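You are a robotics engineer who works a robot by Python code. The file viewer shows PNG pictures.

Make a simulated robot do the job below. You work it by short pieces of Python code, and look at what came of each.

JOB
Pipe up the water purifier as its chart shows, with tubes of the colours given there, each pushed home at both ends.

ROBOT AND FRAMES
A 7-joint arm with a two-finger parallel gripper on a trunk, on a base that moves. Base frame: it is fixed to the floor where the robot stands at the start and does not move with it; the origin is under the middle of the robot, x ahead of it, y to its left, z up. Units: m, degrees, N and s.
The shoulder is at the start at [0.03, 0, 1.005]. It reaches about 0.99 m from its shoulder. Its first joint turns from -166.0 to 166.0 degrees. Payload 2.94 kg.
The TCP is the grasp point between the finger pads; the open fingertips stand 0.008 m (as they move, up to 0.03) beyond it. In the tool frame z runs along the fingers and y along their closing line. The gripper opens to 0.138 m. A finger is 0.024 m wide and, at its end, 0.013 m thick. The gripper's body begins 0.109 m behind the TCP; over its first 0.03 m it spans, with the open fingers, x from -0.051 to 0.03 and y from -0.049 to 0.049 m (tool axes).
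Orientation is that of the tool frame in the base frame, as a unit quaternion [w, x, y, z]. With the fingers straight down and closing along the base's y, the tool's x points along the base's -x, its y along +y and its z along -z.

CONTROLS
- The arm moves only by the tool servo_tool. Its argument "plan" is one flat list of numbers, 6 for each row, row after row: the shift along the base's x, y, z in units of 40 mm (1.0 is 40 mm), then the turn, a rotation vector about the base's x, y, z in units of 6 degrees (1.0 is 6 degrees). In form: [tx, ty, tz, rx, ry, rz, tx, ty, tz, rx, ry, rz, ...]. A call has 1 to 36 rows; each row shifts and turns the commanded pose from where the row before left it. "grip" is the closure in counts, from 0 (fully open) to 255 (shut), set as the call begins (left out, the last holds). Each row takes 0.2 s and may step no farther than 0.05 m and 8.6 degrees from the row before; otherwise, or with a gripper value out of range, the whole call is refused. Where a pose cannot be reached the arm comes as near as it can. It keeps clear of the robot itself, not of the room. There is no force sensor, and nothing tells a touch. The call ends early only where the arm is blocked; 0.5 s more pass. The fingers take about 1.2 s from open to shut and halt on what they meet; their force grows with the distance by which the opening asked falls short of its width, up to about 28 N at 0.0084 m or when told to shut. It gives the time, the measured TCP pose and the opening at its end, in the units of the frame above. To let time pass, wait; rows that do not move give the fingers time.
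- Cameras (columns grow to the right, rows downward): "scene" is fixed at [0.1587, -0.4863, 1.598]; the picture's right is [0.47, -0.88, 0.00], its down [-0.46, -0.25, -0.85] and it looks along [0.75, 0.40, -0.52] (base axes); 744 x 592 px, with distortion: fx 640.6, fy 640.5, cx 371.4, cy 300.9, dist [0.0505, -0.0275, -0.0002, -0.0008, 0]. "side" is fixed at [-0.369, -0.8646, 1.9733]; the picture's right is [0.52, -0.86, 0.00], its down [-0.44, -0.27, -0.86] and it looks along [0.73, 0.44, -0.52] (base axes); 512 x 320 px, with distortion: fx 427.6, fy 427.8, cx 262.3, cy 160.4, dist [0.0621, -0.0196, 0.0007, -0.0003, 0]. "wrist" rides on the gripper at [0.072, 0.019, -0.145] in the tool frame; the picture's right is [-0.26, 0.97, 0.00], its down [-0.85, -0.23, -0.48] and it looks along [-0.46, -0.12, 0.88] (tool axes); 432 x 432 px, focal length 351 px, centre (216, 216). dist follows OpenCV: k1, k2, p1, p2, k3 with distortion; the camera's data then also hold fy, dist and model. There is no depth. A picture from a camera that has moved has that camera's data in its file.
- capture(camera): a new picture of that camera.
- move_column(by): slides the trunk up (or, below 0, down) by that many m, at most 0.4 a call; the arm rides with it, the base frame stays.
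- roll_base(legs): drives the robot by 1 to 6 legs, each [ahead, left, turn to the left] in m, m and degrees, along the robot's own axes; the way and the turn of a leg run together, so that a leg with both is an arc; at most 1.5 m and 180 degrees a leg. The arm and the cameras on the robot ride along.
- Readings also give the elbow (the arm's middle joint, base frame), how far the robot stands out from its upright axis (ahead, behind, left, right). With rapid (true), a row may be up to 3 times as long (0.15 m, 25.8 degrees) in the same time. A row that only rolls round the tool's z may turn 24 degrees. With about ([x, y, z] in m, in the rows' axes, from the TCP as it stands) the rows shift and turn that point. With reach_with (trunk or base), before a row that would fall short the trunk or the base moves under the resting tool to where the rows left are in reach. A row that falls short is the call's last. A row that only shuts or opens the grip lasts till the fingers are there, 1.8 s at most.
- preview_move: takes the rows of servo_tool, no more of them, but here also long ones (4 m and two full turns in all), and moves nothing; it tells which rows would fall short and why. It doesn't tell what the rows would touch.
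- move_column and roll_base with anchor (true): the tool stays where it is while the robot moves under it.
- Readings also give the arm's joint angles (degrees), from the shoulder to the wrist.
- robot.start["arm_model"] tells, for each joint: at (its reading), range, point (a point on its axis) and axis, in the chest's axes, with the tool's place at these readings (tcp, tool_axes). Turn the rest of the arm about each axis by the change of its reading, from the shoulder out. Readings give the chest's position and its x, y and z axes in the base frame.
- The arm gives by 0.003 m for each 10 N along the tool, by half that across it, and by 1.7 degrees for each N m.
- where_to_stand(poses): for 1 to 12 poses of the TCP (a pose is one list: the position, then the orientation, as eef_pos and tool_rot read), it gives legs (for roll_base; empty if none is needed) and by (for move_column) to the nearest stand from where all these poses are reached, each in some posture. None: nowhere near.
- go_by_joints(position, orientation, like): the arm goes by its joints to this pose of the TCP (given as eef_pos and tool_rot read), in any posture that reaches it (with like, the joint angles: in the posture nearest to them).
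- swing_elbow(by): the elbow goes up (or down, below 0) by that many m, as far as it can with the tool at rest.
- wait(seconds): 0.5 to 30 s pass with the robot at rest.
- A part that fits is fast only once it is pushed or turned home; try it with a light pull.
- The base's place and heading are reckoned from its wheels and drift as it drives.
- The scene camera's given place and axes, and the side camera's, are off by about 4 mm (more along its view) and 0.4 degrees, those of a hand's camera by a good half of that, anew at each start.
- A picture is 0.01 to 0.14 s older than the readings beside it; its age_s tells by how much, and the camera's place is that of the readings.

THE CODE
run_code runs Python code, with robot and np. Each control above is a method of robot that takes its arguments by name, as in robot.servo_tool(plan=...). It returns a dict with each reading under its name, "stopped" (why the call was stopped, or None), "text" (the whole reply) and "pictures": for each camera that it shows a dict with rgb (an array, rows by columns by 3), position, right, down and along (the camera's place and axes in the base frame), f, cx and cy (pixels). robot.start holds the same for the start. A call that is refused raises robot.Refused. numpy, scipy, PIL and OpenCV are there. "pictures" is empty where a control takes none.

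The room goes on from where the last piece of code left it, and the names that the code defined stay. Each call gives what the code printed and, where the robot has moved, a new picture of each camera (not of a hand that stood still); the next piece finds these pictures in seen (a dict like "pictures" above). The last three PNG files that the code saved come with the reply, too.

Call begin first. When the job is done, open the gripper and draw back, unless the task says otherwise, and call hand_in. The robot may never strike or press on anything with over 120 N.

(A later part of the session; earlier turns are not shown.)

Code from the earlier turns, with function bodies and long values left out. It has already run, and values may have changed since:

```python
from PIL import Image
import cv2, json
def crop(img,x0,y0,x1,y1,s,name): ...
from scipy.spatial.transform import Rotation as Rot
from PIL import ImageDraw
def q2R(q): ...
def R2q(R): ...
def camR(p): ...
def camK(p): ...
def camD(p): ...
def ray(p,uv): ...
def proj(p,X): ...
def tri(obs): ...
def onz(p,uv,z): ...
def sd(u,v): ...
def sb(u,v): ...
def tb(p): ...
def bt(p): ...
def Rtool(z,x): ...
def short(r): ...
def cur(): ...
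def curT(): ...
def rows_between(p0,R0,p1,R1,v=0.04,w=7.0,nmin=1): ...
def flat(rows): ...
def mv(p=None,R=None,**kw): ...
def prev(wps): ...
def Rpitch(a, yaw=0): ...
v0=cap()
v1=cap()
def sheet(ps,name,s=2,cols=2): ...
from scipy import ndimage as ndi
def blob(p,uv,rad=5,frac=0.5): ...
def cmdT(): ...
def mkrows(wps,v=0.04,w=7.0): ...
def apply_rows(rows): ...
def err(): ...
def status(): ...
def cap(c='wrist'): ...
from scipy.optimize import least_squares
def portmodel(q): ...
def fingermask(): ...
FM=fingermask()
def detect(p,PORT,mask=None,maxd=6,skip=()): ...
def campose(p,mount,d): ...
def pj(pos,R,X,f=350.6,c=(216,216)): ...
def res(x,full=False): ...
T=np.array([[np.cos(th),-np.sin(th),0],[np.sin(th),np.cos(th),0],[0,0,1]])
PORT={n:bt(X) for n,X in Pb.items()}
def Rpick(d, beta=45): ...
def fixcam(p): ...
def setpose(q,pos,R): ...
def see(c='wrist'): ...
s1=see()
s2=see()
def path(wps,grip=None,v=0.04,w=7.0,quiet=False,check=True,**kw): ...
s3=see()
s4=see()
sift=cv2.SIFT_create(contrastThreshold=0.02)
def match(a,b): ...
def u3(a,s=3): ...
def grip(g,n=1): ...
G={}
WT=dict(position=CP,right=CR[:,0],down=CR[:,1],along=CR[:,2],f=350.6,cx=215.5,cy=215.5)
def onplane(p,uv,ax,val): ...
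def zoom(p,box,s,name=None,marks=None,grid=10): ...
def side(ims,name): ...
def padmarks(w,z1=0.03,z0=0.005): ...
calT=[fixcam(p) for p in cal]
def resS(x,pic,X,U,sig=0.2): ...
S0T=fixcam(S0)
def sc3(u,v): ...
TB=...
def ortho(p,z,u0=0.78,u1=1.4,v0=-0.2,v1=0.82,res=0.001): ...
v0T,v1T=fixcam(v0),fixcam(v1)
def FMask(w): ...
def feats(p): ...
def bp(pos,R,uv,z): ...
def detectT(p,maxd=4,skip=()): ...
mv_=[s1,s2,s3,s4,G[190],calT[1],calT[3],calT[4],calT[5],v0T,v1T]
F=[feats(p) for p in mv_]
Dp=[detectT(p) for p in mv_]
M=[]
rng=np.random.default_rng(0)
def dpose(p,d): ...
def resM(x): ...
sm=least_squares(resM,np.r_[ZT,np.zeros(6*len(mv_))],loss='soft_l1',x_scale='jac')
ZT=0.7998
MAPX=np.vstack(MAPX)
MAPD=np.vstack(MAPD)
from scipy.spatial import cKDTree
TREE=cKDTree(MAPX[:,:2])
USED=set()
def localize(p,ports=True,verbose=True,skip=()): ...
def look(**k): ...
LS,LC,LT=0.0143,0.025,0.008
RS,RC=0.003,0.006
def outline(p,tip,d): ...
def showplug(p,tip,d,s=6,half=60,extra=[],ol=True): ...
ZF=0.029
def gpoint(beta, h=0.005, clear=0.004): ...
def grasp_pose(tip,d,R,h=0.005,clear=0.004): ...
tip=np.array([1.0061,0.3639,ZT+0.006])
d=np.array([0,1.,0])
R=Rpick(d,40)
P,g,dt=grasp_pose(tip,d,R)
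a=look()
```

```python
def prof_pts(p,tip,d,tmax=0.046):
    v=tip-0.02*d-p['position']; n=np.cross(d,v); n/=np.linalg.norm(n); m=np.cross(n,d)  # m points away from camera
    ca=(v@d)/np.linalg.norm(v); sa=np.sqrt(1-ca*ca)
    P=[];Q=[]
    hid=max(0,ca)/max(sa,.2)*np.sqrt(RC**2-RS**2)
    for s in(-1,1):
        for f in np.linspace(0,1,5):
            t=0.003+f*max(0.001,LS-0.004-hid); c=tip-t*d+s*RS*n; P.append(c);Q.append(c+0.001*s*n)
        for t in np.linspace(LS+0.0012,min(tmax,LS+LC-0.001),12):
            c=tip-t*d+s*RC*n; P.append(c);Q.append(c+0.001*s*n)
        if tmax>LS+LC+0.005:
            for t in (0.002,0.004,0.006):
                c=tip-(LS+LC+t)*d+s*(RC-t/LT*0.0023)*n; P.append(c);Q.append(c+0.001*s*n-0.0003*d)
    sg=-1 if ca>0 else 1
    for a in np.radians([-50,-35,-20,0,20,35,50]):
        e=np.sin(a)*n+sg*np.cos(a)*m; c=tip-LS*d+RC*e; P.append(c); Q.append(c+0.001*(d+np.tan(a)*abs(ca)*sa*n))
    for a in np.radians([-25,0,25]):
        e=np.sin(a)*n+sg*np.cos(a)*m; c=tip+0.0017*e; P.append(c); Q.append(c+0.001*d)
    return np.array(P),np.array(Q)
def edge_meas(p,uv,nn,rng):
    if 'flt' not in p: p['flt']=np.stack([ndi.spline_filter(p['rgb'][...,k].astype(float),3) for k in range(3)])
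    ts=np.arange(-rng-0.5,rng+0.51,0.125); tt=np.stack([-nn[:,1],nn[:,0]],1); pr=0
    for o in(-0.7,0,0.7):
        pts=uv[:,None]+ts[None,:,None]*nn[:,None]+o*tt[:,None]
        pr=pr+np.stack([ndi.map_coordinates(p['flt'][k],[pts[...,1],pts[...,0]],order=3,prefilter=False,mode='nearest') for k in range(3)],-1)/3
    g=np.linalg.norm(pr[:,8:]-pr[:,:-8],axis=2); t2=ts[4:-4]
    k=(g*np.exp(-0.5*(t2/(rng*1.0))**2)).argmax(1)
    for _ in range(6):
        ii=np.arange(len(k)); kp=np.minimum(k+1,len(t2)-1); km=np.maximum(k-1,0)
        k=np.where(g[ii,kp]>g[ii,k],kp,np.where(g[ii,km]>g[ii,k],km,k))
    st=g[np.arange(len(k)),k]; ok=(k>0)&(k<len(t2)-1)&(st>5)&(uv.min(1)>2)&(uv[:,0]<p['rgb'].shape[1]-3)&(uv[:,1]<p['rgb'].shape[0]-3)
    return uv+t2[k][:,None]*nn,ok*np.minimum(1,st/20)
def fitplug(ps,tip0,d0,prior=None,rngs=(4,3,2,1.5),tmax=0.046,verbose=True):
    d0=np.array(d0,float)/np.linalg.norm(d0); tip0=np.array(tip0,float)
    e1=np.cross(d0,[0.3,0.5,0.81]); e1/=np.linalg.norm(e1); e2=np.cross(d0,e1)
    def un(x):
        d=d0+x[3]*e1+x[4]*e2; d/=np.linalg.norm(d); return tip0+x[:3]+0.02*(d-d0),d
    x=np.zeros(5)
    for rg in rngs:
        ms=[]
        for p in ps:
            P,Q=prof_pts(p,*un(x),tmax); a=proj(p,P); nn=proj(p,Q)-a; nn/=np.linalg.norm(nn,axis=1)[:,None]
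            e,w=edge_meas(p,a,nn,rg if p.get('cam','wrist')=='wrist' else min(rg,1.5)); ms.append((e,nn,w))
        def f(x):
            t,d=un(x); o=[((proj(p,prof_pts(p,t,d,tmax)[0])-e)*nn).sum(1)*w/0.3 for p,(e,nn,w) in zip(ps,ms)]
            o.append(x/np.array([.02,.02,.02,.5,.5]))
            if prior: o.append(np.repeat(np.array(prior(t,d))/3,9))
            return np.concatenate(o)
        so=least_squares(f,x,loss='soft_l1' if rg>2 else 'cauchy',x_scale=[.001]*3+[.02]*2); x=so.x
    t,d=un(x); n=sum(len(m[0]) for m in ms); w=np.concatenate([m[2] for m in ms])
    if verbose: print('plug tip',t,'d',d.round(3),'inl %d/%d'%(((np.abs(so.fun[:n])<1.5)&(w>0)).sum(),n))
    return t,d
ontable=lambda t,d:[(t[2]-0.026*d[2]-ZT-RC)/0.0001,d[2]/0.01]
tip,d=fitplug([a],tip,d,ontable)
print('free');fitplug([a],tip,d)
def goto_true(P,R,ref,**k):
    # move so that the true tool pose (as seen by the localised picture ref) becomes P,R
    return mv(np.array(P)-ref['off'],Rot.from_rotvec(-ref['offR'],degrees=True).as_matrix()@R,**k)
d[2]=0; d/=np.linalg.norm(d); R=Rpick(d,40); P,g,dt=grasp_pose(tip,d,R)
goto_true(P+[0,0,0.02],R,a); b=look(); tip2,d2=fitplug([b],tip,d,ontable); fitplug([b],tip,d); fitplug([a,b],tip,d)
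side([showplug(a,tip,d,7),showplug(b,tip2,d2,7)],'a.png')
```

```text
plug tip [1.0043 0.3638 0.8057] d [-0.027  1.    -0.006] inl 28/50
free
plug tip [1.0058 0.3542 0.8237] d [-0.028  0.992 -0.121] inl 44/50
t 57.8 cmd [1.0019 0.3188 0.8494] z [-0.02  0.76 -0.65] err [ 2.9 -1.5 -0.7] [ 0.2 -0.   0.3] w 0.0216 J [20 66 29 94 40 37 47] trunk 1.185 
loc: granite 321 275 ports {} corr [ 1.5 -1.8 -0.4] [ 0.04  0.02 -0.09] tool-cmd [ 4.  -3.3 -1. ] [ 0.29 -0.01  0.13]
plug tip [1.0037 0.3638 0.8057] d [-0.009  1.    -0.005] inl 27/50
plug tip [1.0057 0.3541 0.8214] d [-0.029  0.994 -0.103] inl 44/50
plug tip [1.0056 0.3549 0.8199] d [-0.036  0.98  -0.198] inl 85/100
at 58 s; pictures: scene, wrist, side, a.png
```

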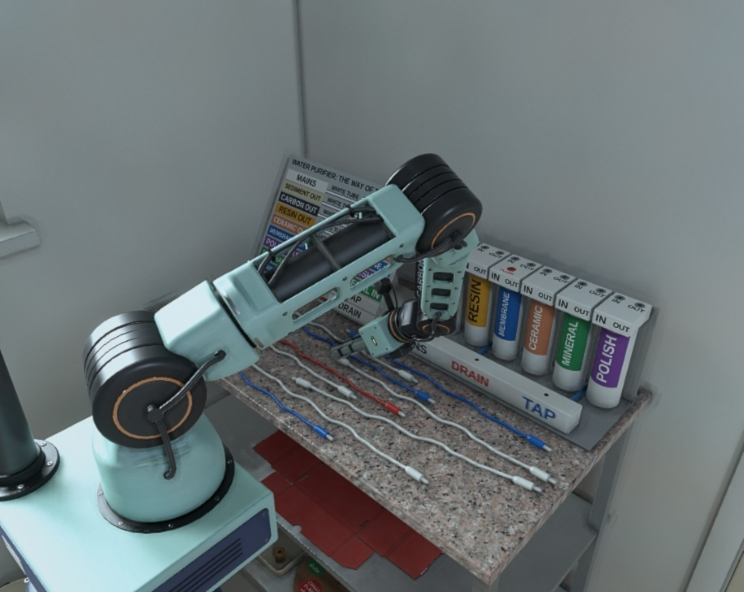

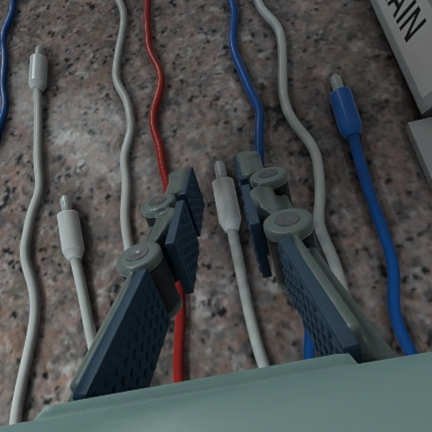

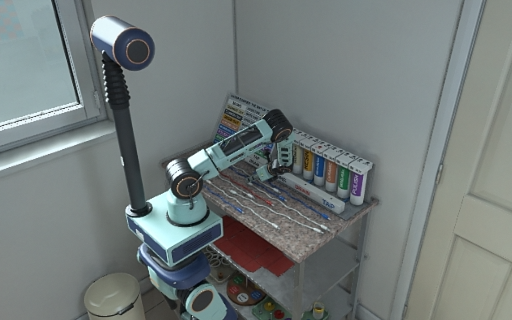

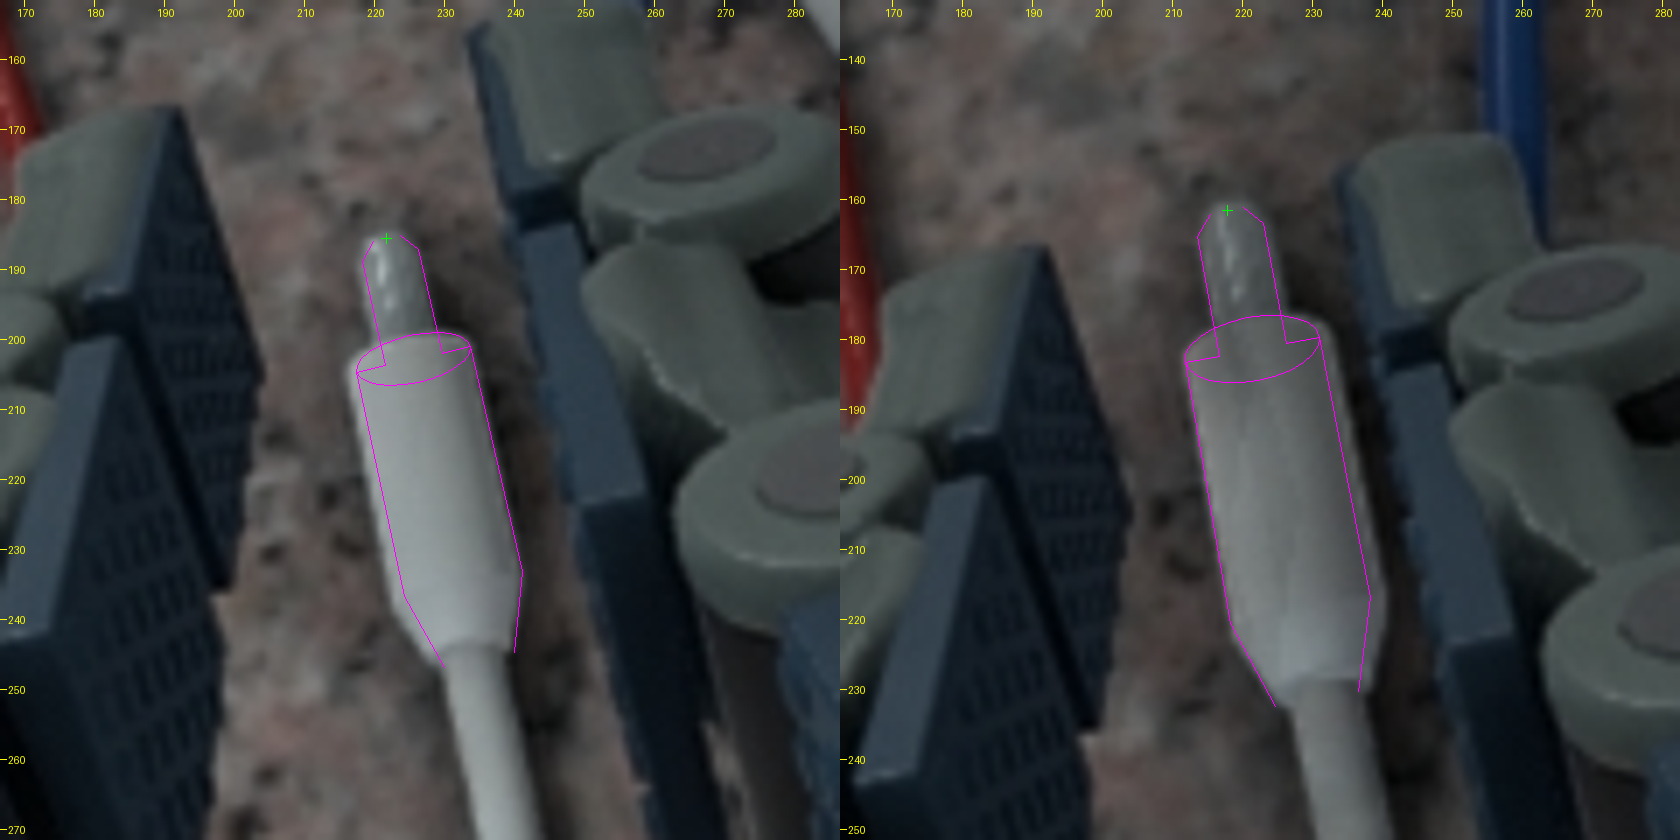

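```python
RC=0.0065; RS=0.0032
cases=[]
for p,uvt,uvb in [(b,(218,162),(230,231)),(b,(336,74),(353,136)),(b,(64,195),(74,258)),(a,(222,185),(235,245)),(a,(320,110),(334,165)),(s4,(271.5,261.5),(284,326)),(s4,(184,259),(193,318)),(s2,u3((1465-864,515),2),u3((1494-864,628),2))]:
    t=onz(p,uvt,ZT+RC); e=onz(p,uvb,ZT+RC); dd=(t-e)/np.linalg.norm(t-e)
    t,dd=fitplug([p],t,dd,ontable); cases.append([p,t,dd])
for it in range(3):
    ms=[]
    for p,t,dd in cases:
        P_,Q_=prof_pts(p,t,dd); aa=proj(p,P_); nn=proj(p,Q_)-aa; nn/=np.linalg.norm(nn,axis=1)[:,None]; e,w=edge_meas(p,aa,nn,1.5); ms.append((e,nn,w))
    def f(x):
        global RC,RS,LS,LC
        RC,RS,LS,LC=x[:4]; o=[]
        for i,((p,t,dd),(e,nn,w)) in enumerate(zip(cases,ms)):
            y=x[4+3*i:7+3*i]; t2=t+[y[0],y[1],0]; d2=Rot.from_euler('z',y[2]).apply(dd)
            o.append(((proj(p,prof_pts(p,t2,d2)[0])-e)*nn).sum(1)*w/0.3)
        return np.concatenate(o)
    so=least_squares(f,np.r_[RC,RS,LS,LC,np.zeros(3*len(cases))],loss='cauchy',x_scale='jac'); f(so.x)
    for i,c in enumerate(cases):
        y=so.x[4+3*i:7+3*i]; c[1]=c[1]+[y[0],y[1],0]; c[2]=Rot.from_euler('z',y[2]).apply(c[2])
    print(so.x[:4]*1000)
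for p,t,dd in cases: print((np.array(fitplug([p],t,dd,verbose=False)[0])-t)*1000)
side([showplug(p,t,dd,5,42) for p,t,dd in cases[:4]],'a.png')
```

```text
plug tip [1.0041 0.3633 0.8063] d [-0.018  1.     0.001] inl 48/50
plug tip [1.0871 0.4053 0.8065] d [0.03  1.    0.005] inl 43/50
plug tip [0.8978 0.3652 0.8063] d [-0.169  0.986  0.001] inl 46/50
plug tip [1.0041 0.3633 0.8063] d [-0.017  1.    -0.002] inl 49/50
plug tip [1.0871 0.4053 0.8064] d [0.032 0.999 0.004] inl 46/50
plug tip [0.9658 0.1325 0.8062] d [-0.009 -1.    -0.004] inl 36/50
plug tip [1.0314 0.1162 0.8062] d [ 0.001 -1.    -0.005] inl 38/50
plug tip [0.9398 0.2307 0.8062] d [-0.012 -1.    -0.002] inl 45/50
[ 6.5944  3.2769 14.2111 24.5569]
[ 6.5878  3.2866 14.2287 25.0479]
[ 6.5917  3.2827 14.2297 24.6081]
[ 0.1346 -0.666   1.2731]
[-0.6938 -1.6239  2.0952]
[-0.0578  0.1243 -0.0327]
[ 0.0266 -0.1064  0.2893]
[-0.2488 -0.5347  0.9882]
[-0.1799 -0.6585 -6.8318]
[ 1.5823 -1.2031 -7.0716]
[-0.2246 -0.2255 -2.1462]
at 58 s; pictures: a.png
```

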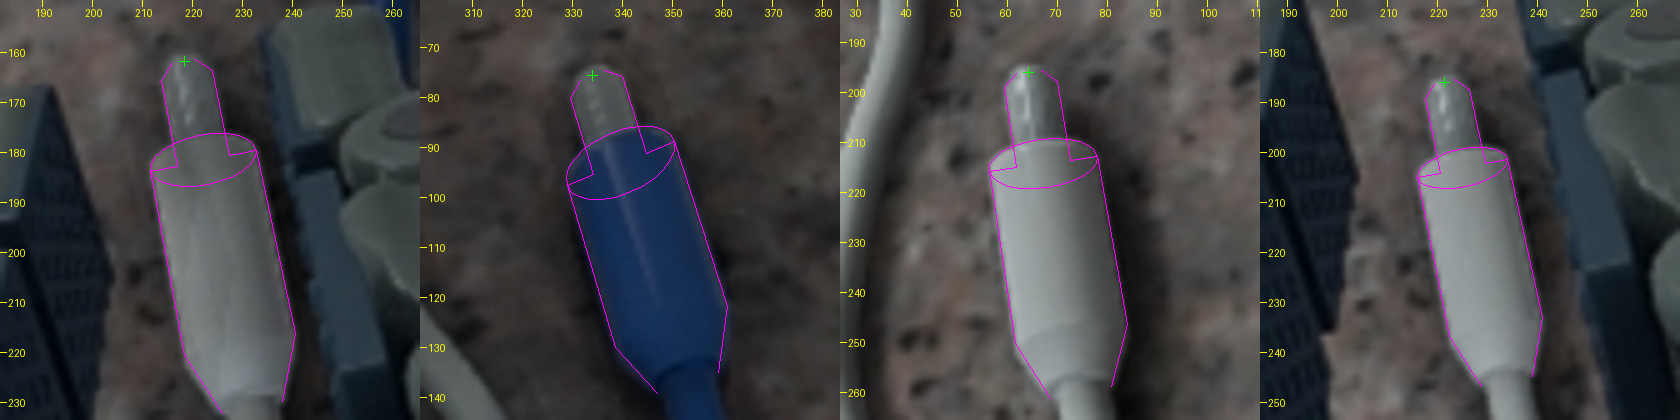

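```python
RC=0.00658;RS=0.00327;LS=0.0142;LC=0.0248
tip,d=fitplug([b],tip,d,ontable); tip[2]=ZT+0.0065; d[2]=0; d/=np.linalg.norm(d)
R=Rpick(d,40); P,g,dt=grasp_pose(tip,d,R,h=0.0057); print(g,dt)
goto_true(P,R,b,v=0.01); c=look(); t3,d3=fitplug([c],tip,d,ontable)
def intool(p,t,d): return p['TR'].T@(t-p['TP']),p['TR'].T@d
print(intool(c,t3,d3), 'corner z',(c['TP']+c['TR']@[-0.012,0,ZF])[2]-ZT)
grip(255); c2=look(); t4,d4=fitplug([c2],t3,d3,ontable); print(intool(c2,t4,d4),'corner z',(c2['TP']+c2['TR']@[-0.012,0,ZF])[2]-ZT)
side([showplug(c,t3,d3,7),showplug(c2,t4,d4,7)],'a.png')
```

```text
plug tip [1.0041 0.3632 0.8065] d [-0.019  1.     0.004] inl 48/50
[0.014  0.     0.0511] [0.6428 0.     0.766 ]
t 58.8 cmd [1.001  0.3183 0.8294] z [-0.01  0.76 -0.65] err [ 1.5 -1.2  0.1] [0.1 0.1 0.3] w 0.0216 J [20 69 29 93 40 36 46] trunk 1.185 
loc: granite 284 233 ports {} corr [ 1.5 -1.1 -0.5] [0.12 0.01 0.  ] tool-cmd [ 3.2 -2.8 -0.5] [0.3  0.13 0.29]
plug tip [1.0041 0.3632 0.8066] d [-0.018  1.     0.009] inl 48/50
(array([0.0135, 0.001 , 0.0508]), array([0.6498, 0.0041, 0.7601])) corner z 0.0012840628764539952
grip 255 w 0.0137 
loc: granite 255 205 ports {} corr [ 1.3 -1.5  0.5] [0.07 0.01 0.02] tool-cmd [ 3.2 -3.  -0.6] [-0.09 -0.22  0.26]
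plug tip [1.0026 0.3637 0.8066] d [-0.021  1.     0.008] inl 33/50
(array([ 0.0144, -0.0006,  0.0513]), array([0.6538, 0.0005, 0.7567])) corner z 0.0011422487765408995
at 60 s; pictures: scene, wrist, side, a.png
```

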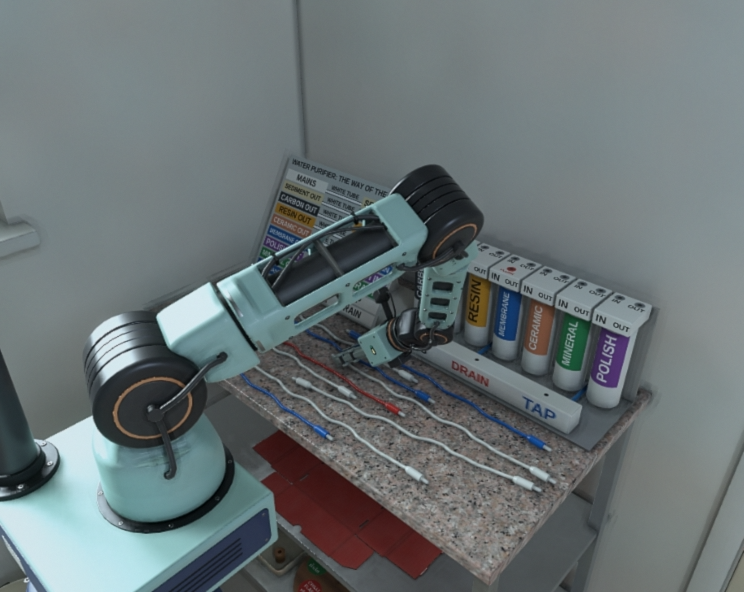

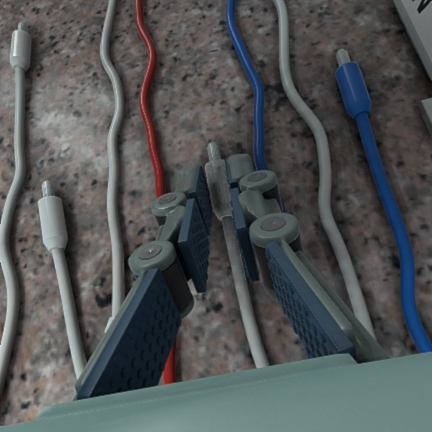

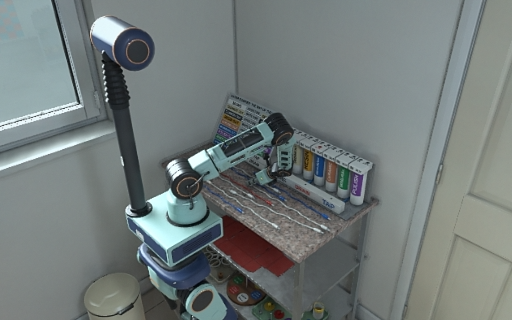

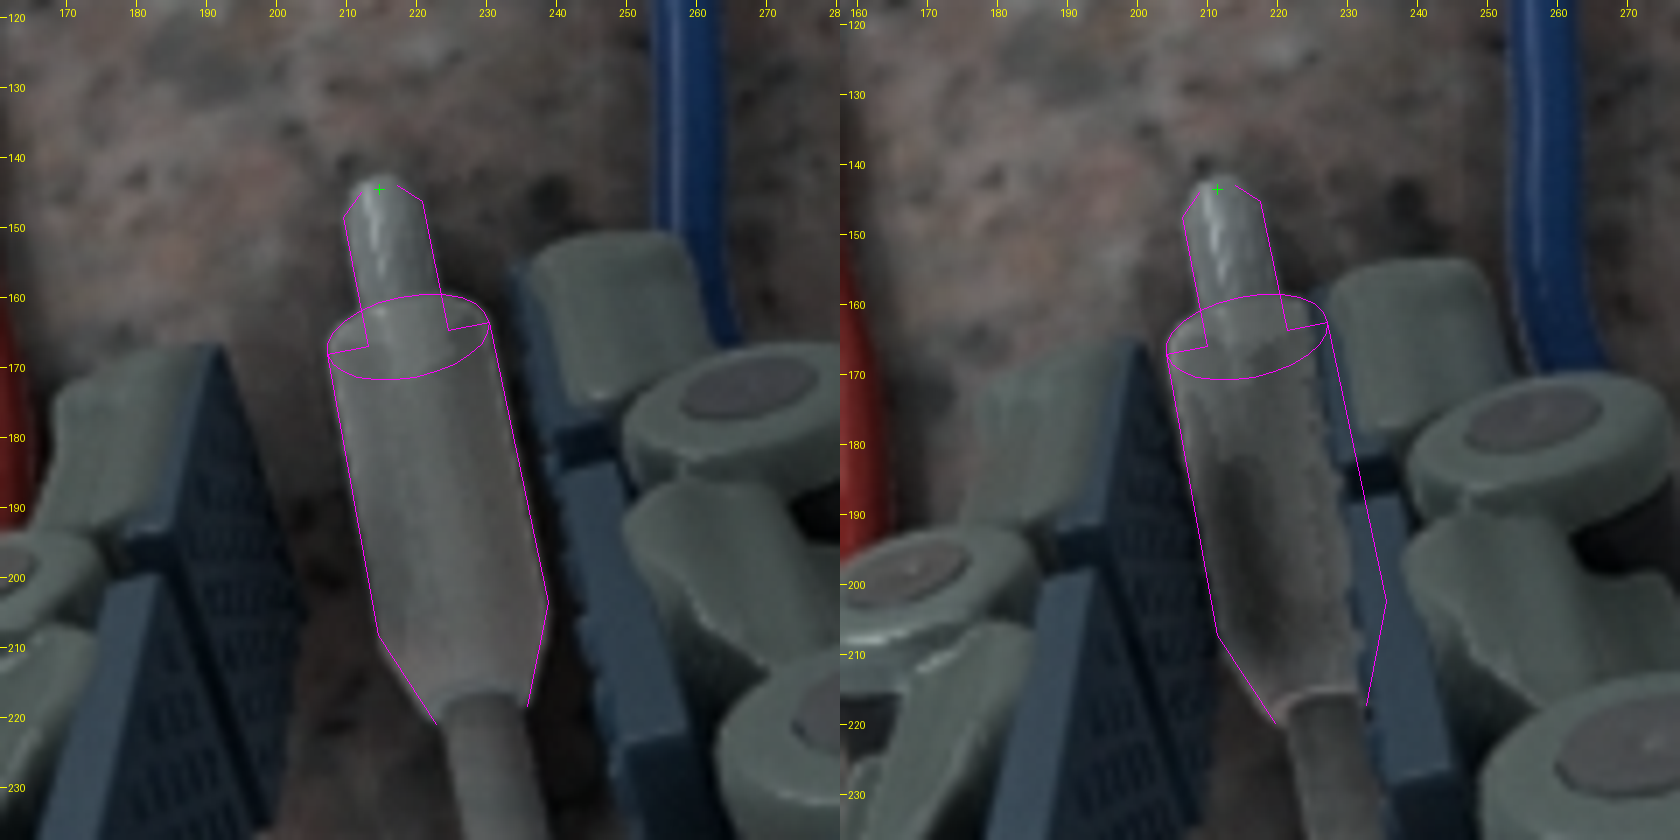

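```python
_em=edge_meas
HM=np.zeros((432,432),np.uint8); cv2.fillPoly(HM,[np.array([(223,155),(255,150),(300,230),(300,300),(246,285),(231,215),(225,180)],np.int32)],1)
def edge_meas(p,uv,nn,rng):
    e,w=_em(p,uv,nn,rng)
    if p.get('cam','wrist')=='wrist' and p['w']<0.016:
        iu=np.clip(np.round(uv).astype(int),0,431); w=w*(1-HM[iu[:,1],iu[:,0]])
    return e,w
def toolview(p):
    q=dict(WT); q['rgb']=p['rgb']; q['w']=p['w']; q['cam']='wrist'; return q
HOLD={}
def fithold(p,t0=None,d0=None,sig=0.0015,sd=0.08,**k):
    t0=HOLD['t'] if t0 is None else t0; d0=HOLD['d'] if d0 is None else d0
    c0=t0-0.032*d0
    pr=lambda t,d:[((t-0.032*d)[1]+0.0006)/0.0005,d[1]/0.02,((t-0.032*d)[0]-c0[0])/sig,((t-0.032*d)[2]-c0[2])/sig,np.cross(d,d0)[1]/sd]
    t,d=fitplug([toolview(p)],t0,d0,pr,**k); return t,d
HOLD['t'],HOLD['d']=intool(c2,t4,d4); HOLD['t0'],HOLD['d0']=HOLD['t'],HOLD['d']
print(fithold(c2))
p_,R_=cmdT()
path([(p_+[0,0,0.02],None,0.01),(p_+[0,-0.03,0.15],None,0.025)]); e=see(); fithold(e); sc=see('scene')
side([showplug(toolview(e),*fithold(e),7),zoom(sc,(280,220,600,520),3,grid=20)],'a.png')
```

```text
plug tip [ 0.0147 -0.0006  0.0504] d [ 0.661 -0.     0.75 ] inl 32/50
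(array([ 0.0147, -0.0006,  0.0504]), array([ 0.6615, -0.0001,  0.75  ]))
t 61.8 cmd [1.001  0.2883 0.9794] z [-0.01  0.76 -0.65] err [ 3.  -1.5 -0.5] [ 0.1 -0.1  0.2] w 0.0137 J [ 24  48  29 100  40  47  55] trunk 1.185 
plug tip [ 0.0146 -0.0007  0.0507] d [ 0.669 -0.003  0.743] inl 23/50
plug tip [ 0.0146 -0.0007  0.0507] d [ 0.669 -0.003  0.743] inl 23/50
at 62 s; pictures: scene, wrist, side, a.png
```

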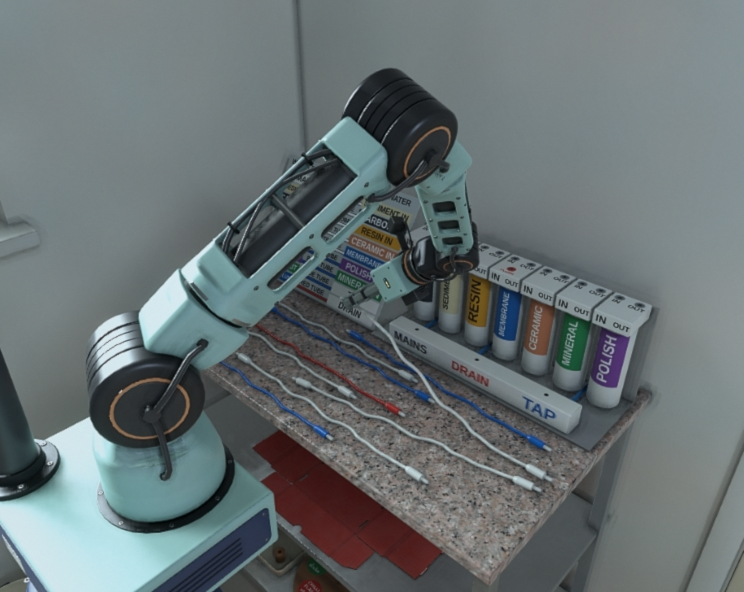

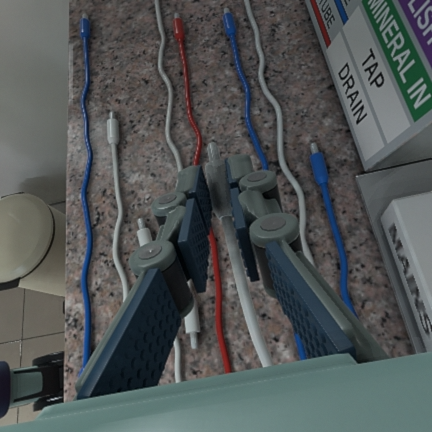

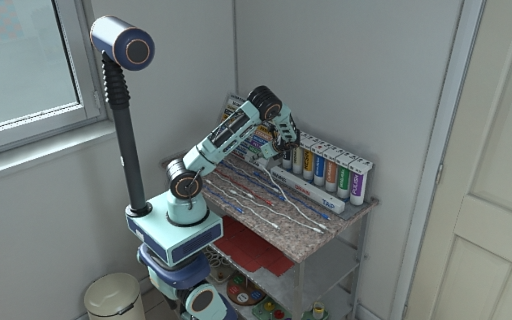

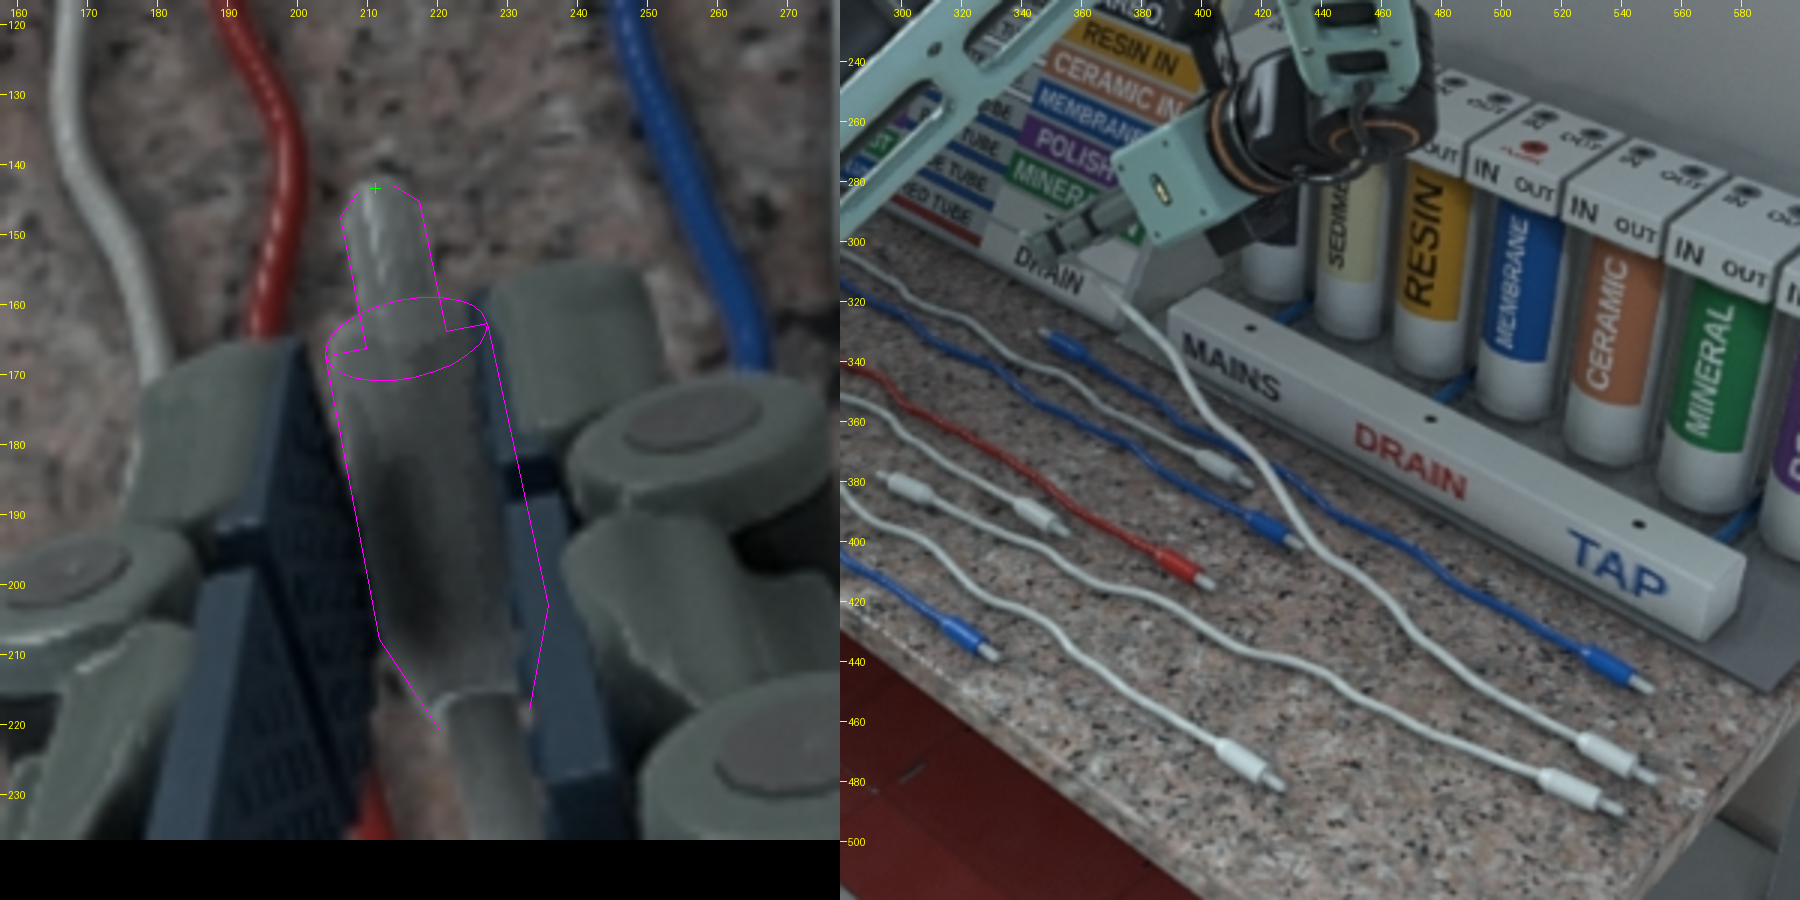

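```python
def Rins(yaw=0,d=None):
    d=HOLD['d'] if d is None else d
    beta=np.degrees(np.arctan2(d[0],d[2])); R=Rpitch(beta,yaw)
    v=R@d; rv=np.cross(v,[0,0,-1.]); return Rot.from_rotvec(rv).as_matrix()@R
def tipto(X,R): return np.array(X)-R@HOLD['t']
R=Rins(0)
path([(tipto([1.08,0.27,1.04],R),R)],v=0.025,w=5)
e=look(); sc=see('scene'); fithold(e)
zoom(sc,(280,130,620,520),3,'a.png',grid=20)
```

```text
t 67.1 cmd [1.0573 0.2706 1.0882] z [ 0.65 -0.   -0.76] err [ 2.3 -0.3 -0.9] [-0.3 -0.2  0.4] w 0.0137 J [-37  19 -15 117 -57  13  77] trunk 1.184 
loc: granite 0 0 ports {'C_in': 0.1, 'M_out': 0.3, 'Ce_in': 0.1, 'Ce_out': 2.0, 'Mi_in': 0.2, 'FL': 0.3, 'MAINS': 0.1, 'DRAIN': 0.2} corr [-0.5 -0.3 -0.6] [-0.12 -0.03 -0.07] tool-cmd [ 1.8 -1.1 -1.3] [-0.36 -0.18  0.31]
plug tip [ 0.0147 -0.0004  0.0502] d [0.664 0.003 0.748] inl 25/50
at 68 s; pictures: scene, wrist, side, a.png
```

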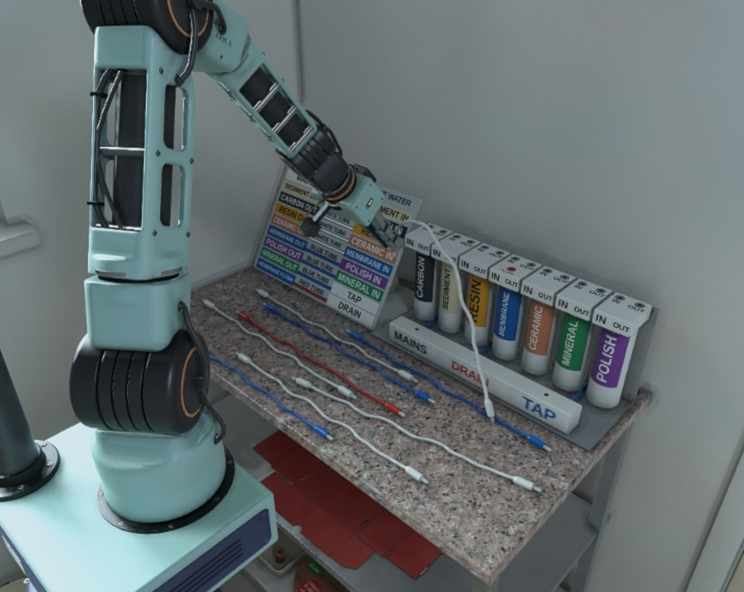

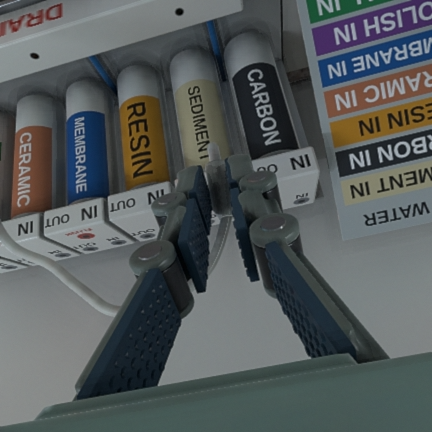

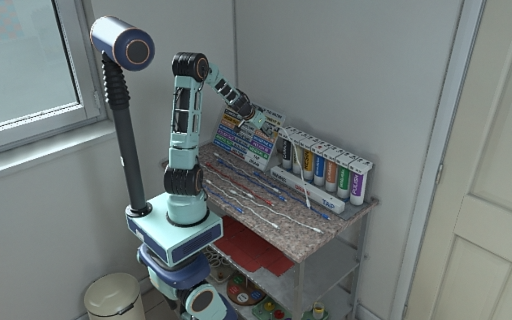

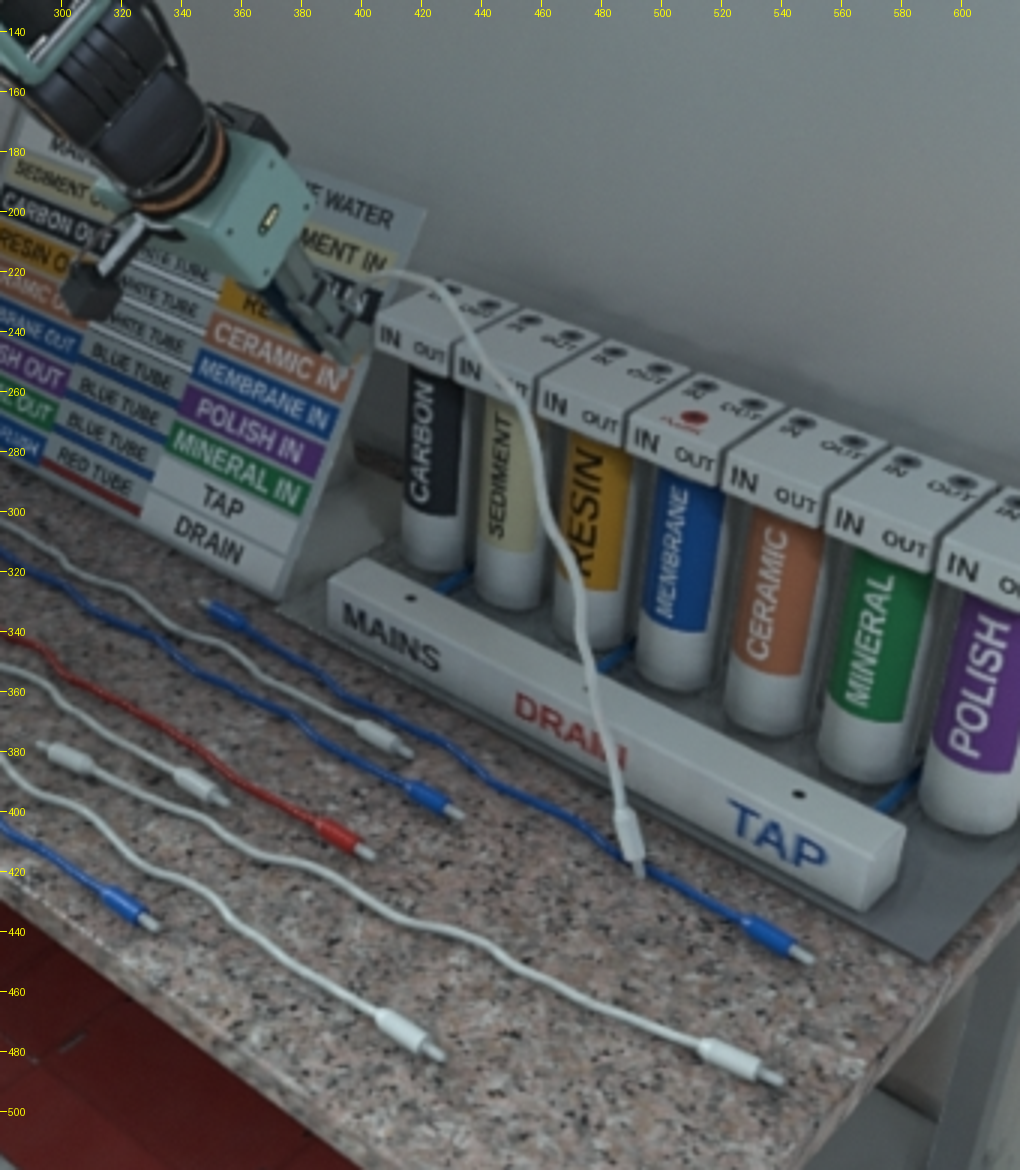

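```python
PT=PORT['C_in']; R=Rins(0)
off=np.array([0.0015,-0.001,-0.001])
path([(tipto([1.18,0.315,1.035],R)-off,R),(tipto(PT+[0,-0.003,0.012],R)-off,R)],v=0.015)
e=look(); sc=see('scene'); th_,dh_=fithold(e)
def report(e,sc,port,name='a.png',t=None,d=None):
    t=HOLD['t'] if t is None else t; d=HOLD['d'] if d is None else d
    tw=e['TP']+e['TR']@t; dw=e['TR']@d; print('tip-port mm',((tw-PORT[port])*1000).round(1),'d',dw.round(3))
    a=np.linspace(0,2*np.pi,25); ring=PORT[port]+0.0035*np.c_[np.cos(a),np.sin(a),0*a]
    i1=showplug(e,tw,dw,6,55,extra=[(proj(e,ring),(0,255,255))]); c=proj(sc,PORT[port])
    i2=zoom(sc,(c[0]-28,c[1]-35,c[0]+28,c[1]+20),12,marks=outline(sc,tw,dw)[:2]+[(proj(sc,ring),(0,255,255))])
    side([i1,i2],name); return tw,dw
report(e,sc,'C_in')
zoom(sc,(280,130,620,520),3,'b.png',grid=20)
```

```text
t 75.3 cmd [1.2455 0.3317 1.0761] z [ 0.65 -0.   -0.76] err [ 2.  -1.  -2.2] [-0.3 -0.   0.2] w 0.0137 J [-19  47   5  70 -38  30  49] trunk 1.184 
loc: granite 0 0 ports {'C_in': 0.0, 'C_out': 0.1, 'S_in': 0.0, 'S_out': 0.0} corr [ 0.  -0.7 -0.7] [ 0.06  0.03 -0.05] tool-cmd [ 1.9 -1.8 -2. ] [-0.26 -0.13  0.25]
plug tip [ 0.0163 -0.0003  0.0489] d [0.727 0.011 0.687] inl 23/50
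tip-port mm [ 0.5 -3.9 11.1] d [ 0.002 -0.004 -1.   ]
at 76 s; pictures: scene, wrist, side, a.png, b.png
```

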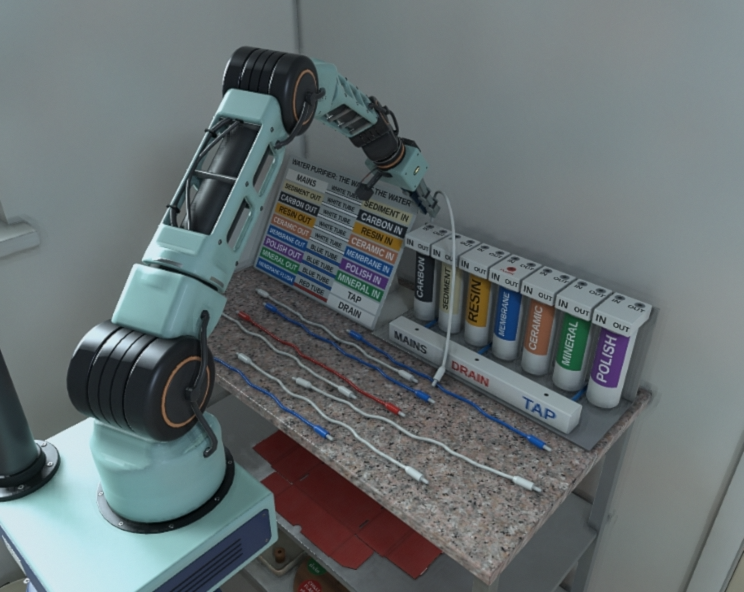

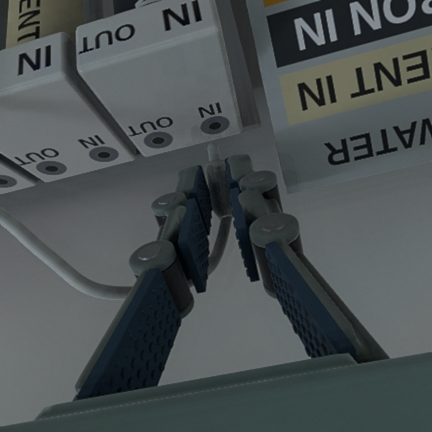

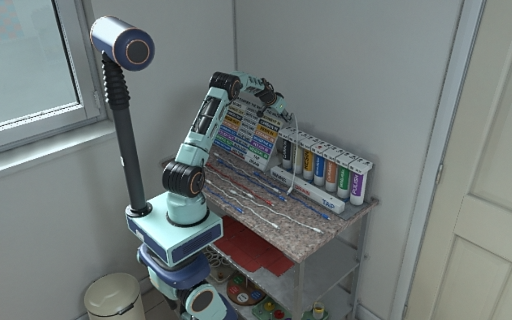

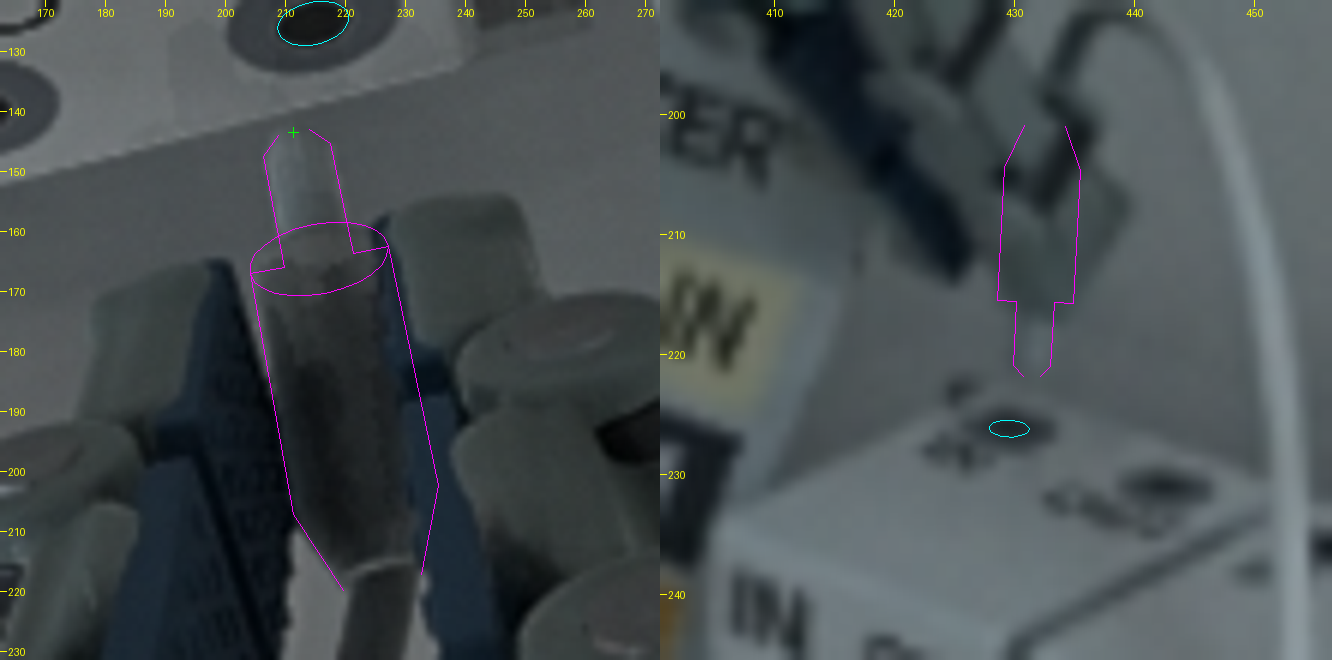

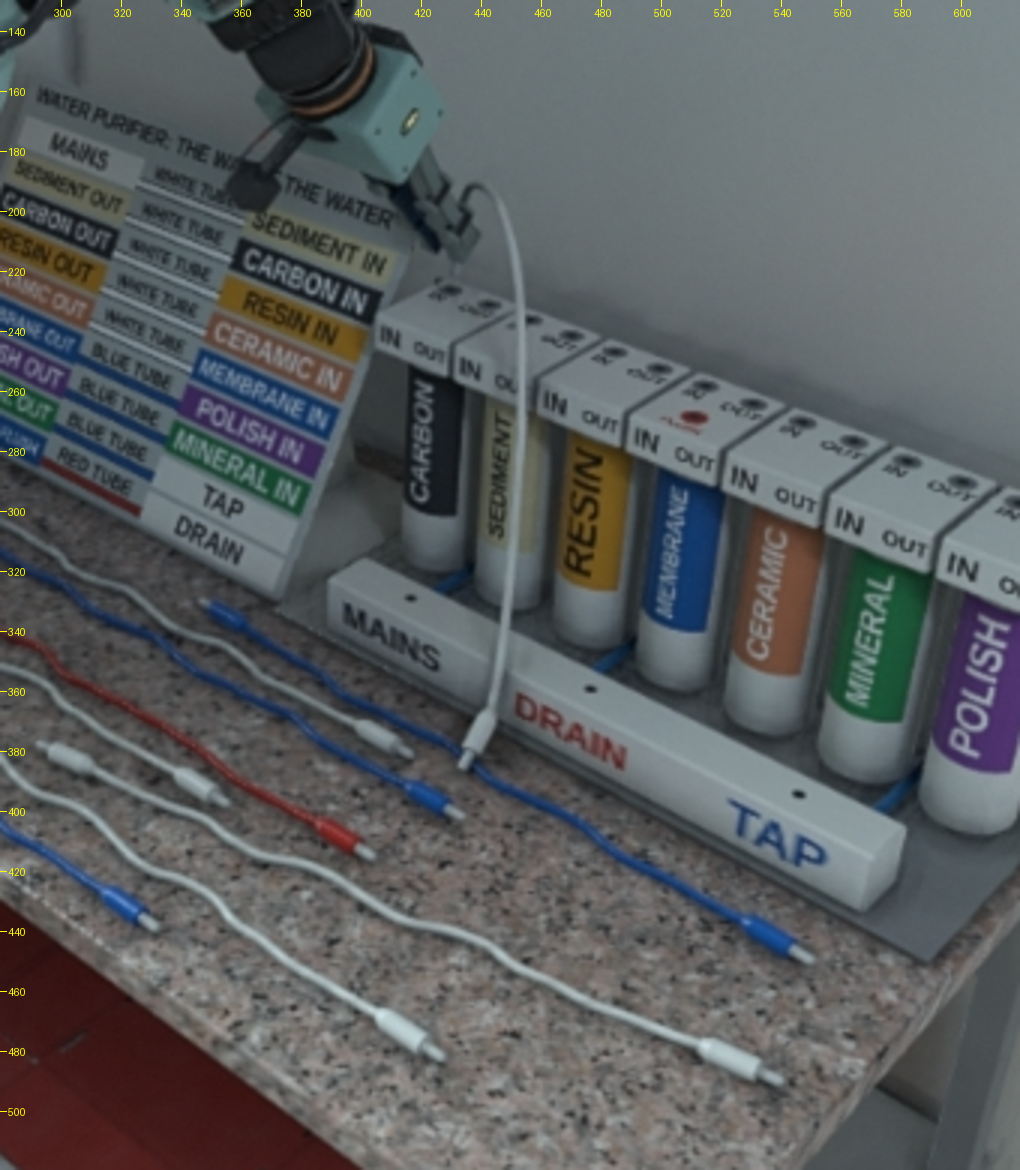

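```python
def tipw(e): return e['TP']+e['TR']@HOLD['t']
def align(e,port,h,**k):
    dlt=PORT[port]+[0,0,h]-tipw(e); mv(cmdT()[0]+dlt,None,**k)
align(e,'C_in',0.002,v=0.005)
e=look(skip=['C_in']); sc=see('scene'); report(e,sc,'C_in')
```

```text
t 80.6 cmd [1.245  0.3356 1.067 ] z [ 0.65 -0.   -0.76] err [ 1.8 -0.7 -2.1] [-0.3 -0.2  0.4] w 0.0137 J [-20  48   4  70 -38  29  50] trunk 1.184 
loc: granite 0 0 ports {'C_out': 0.1, 'S_in': 0.1, 'S_out': 0.0} corr [ 0.1 -1.1  0.3] [ 0.04 -0.02 -0.08] tool-cmd [ 2.  -1.2 -1.6] [-0.22 -0.17  0.36]
tip-port mm [0.2 0.7 2.4] d [ 0.003 -0.004 -1.   ]
at 81 s; pictures: scene, wrist, side, a.png
```

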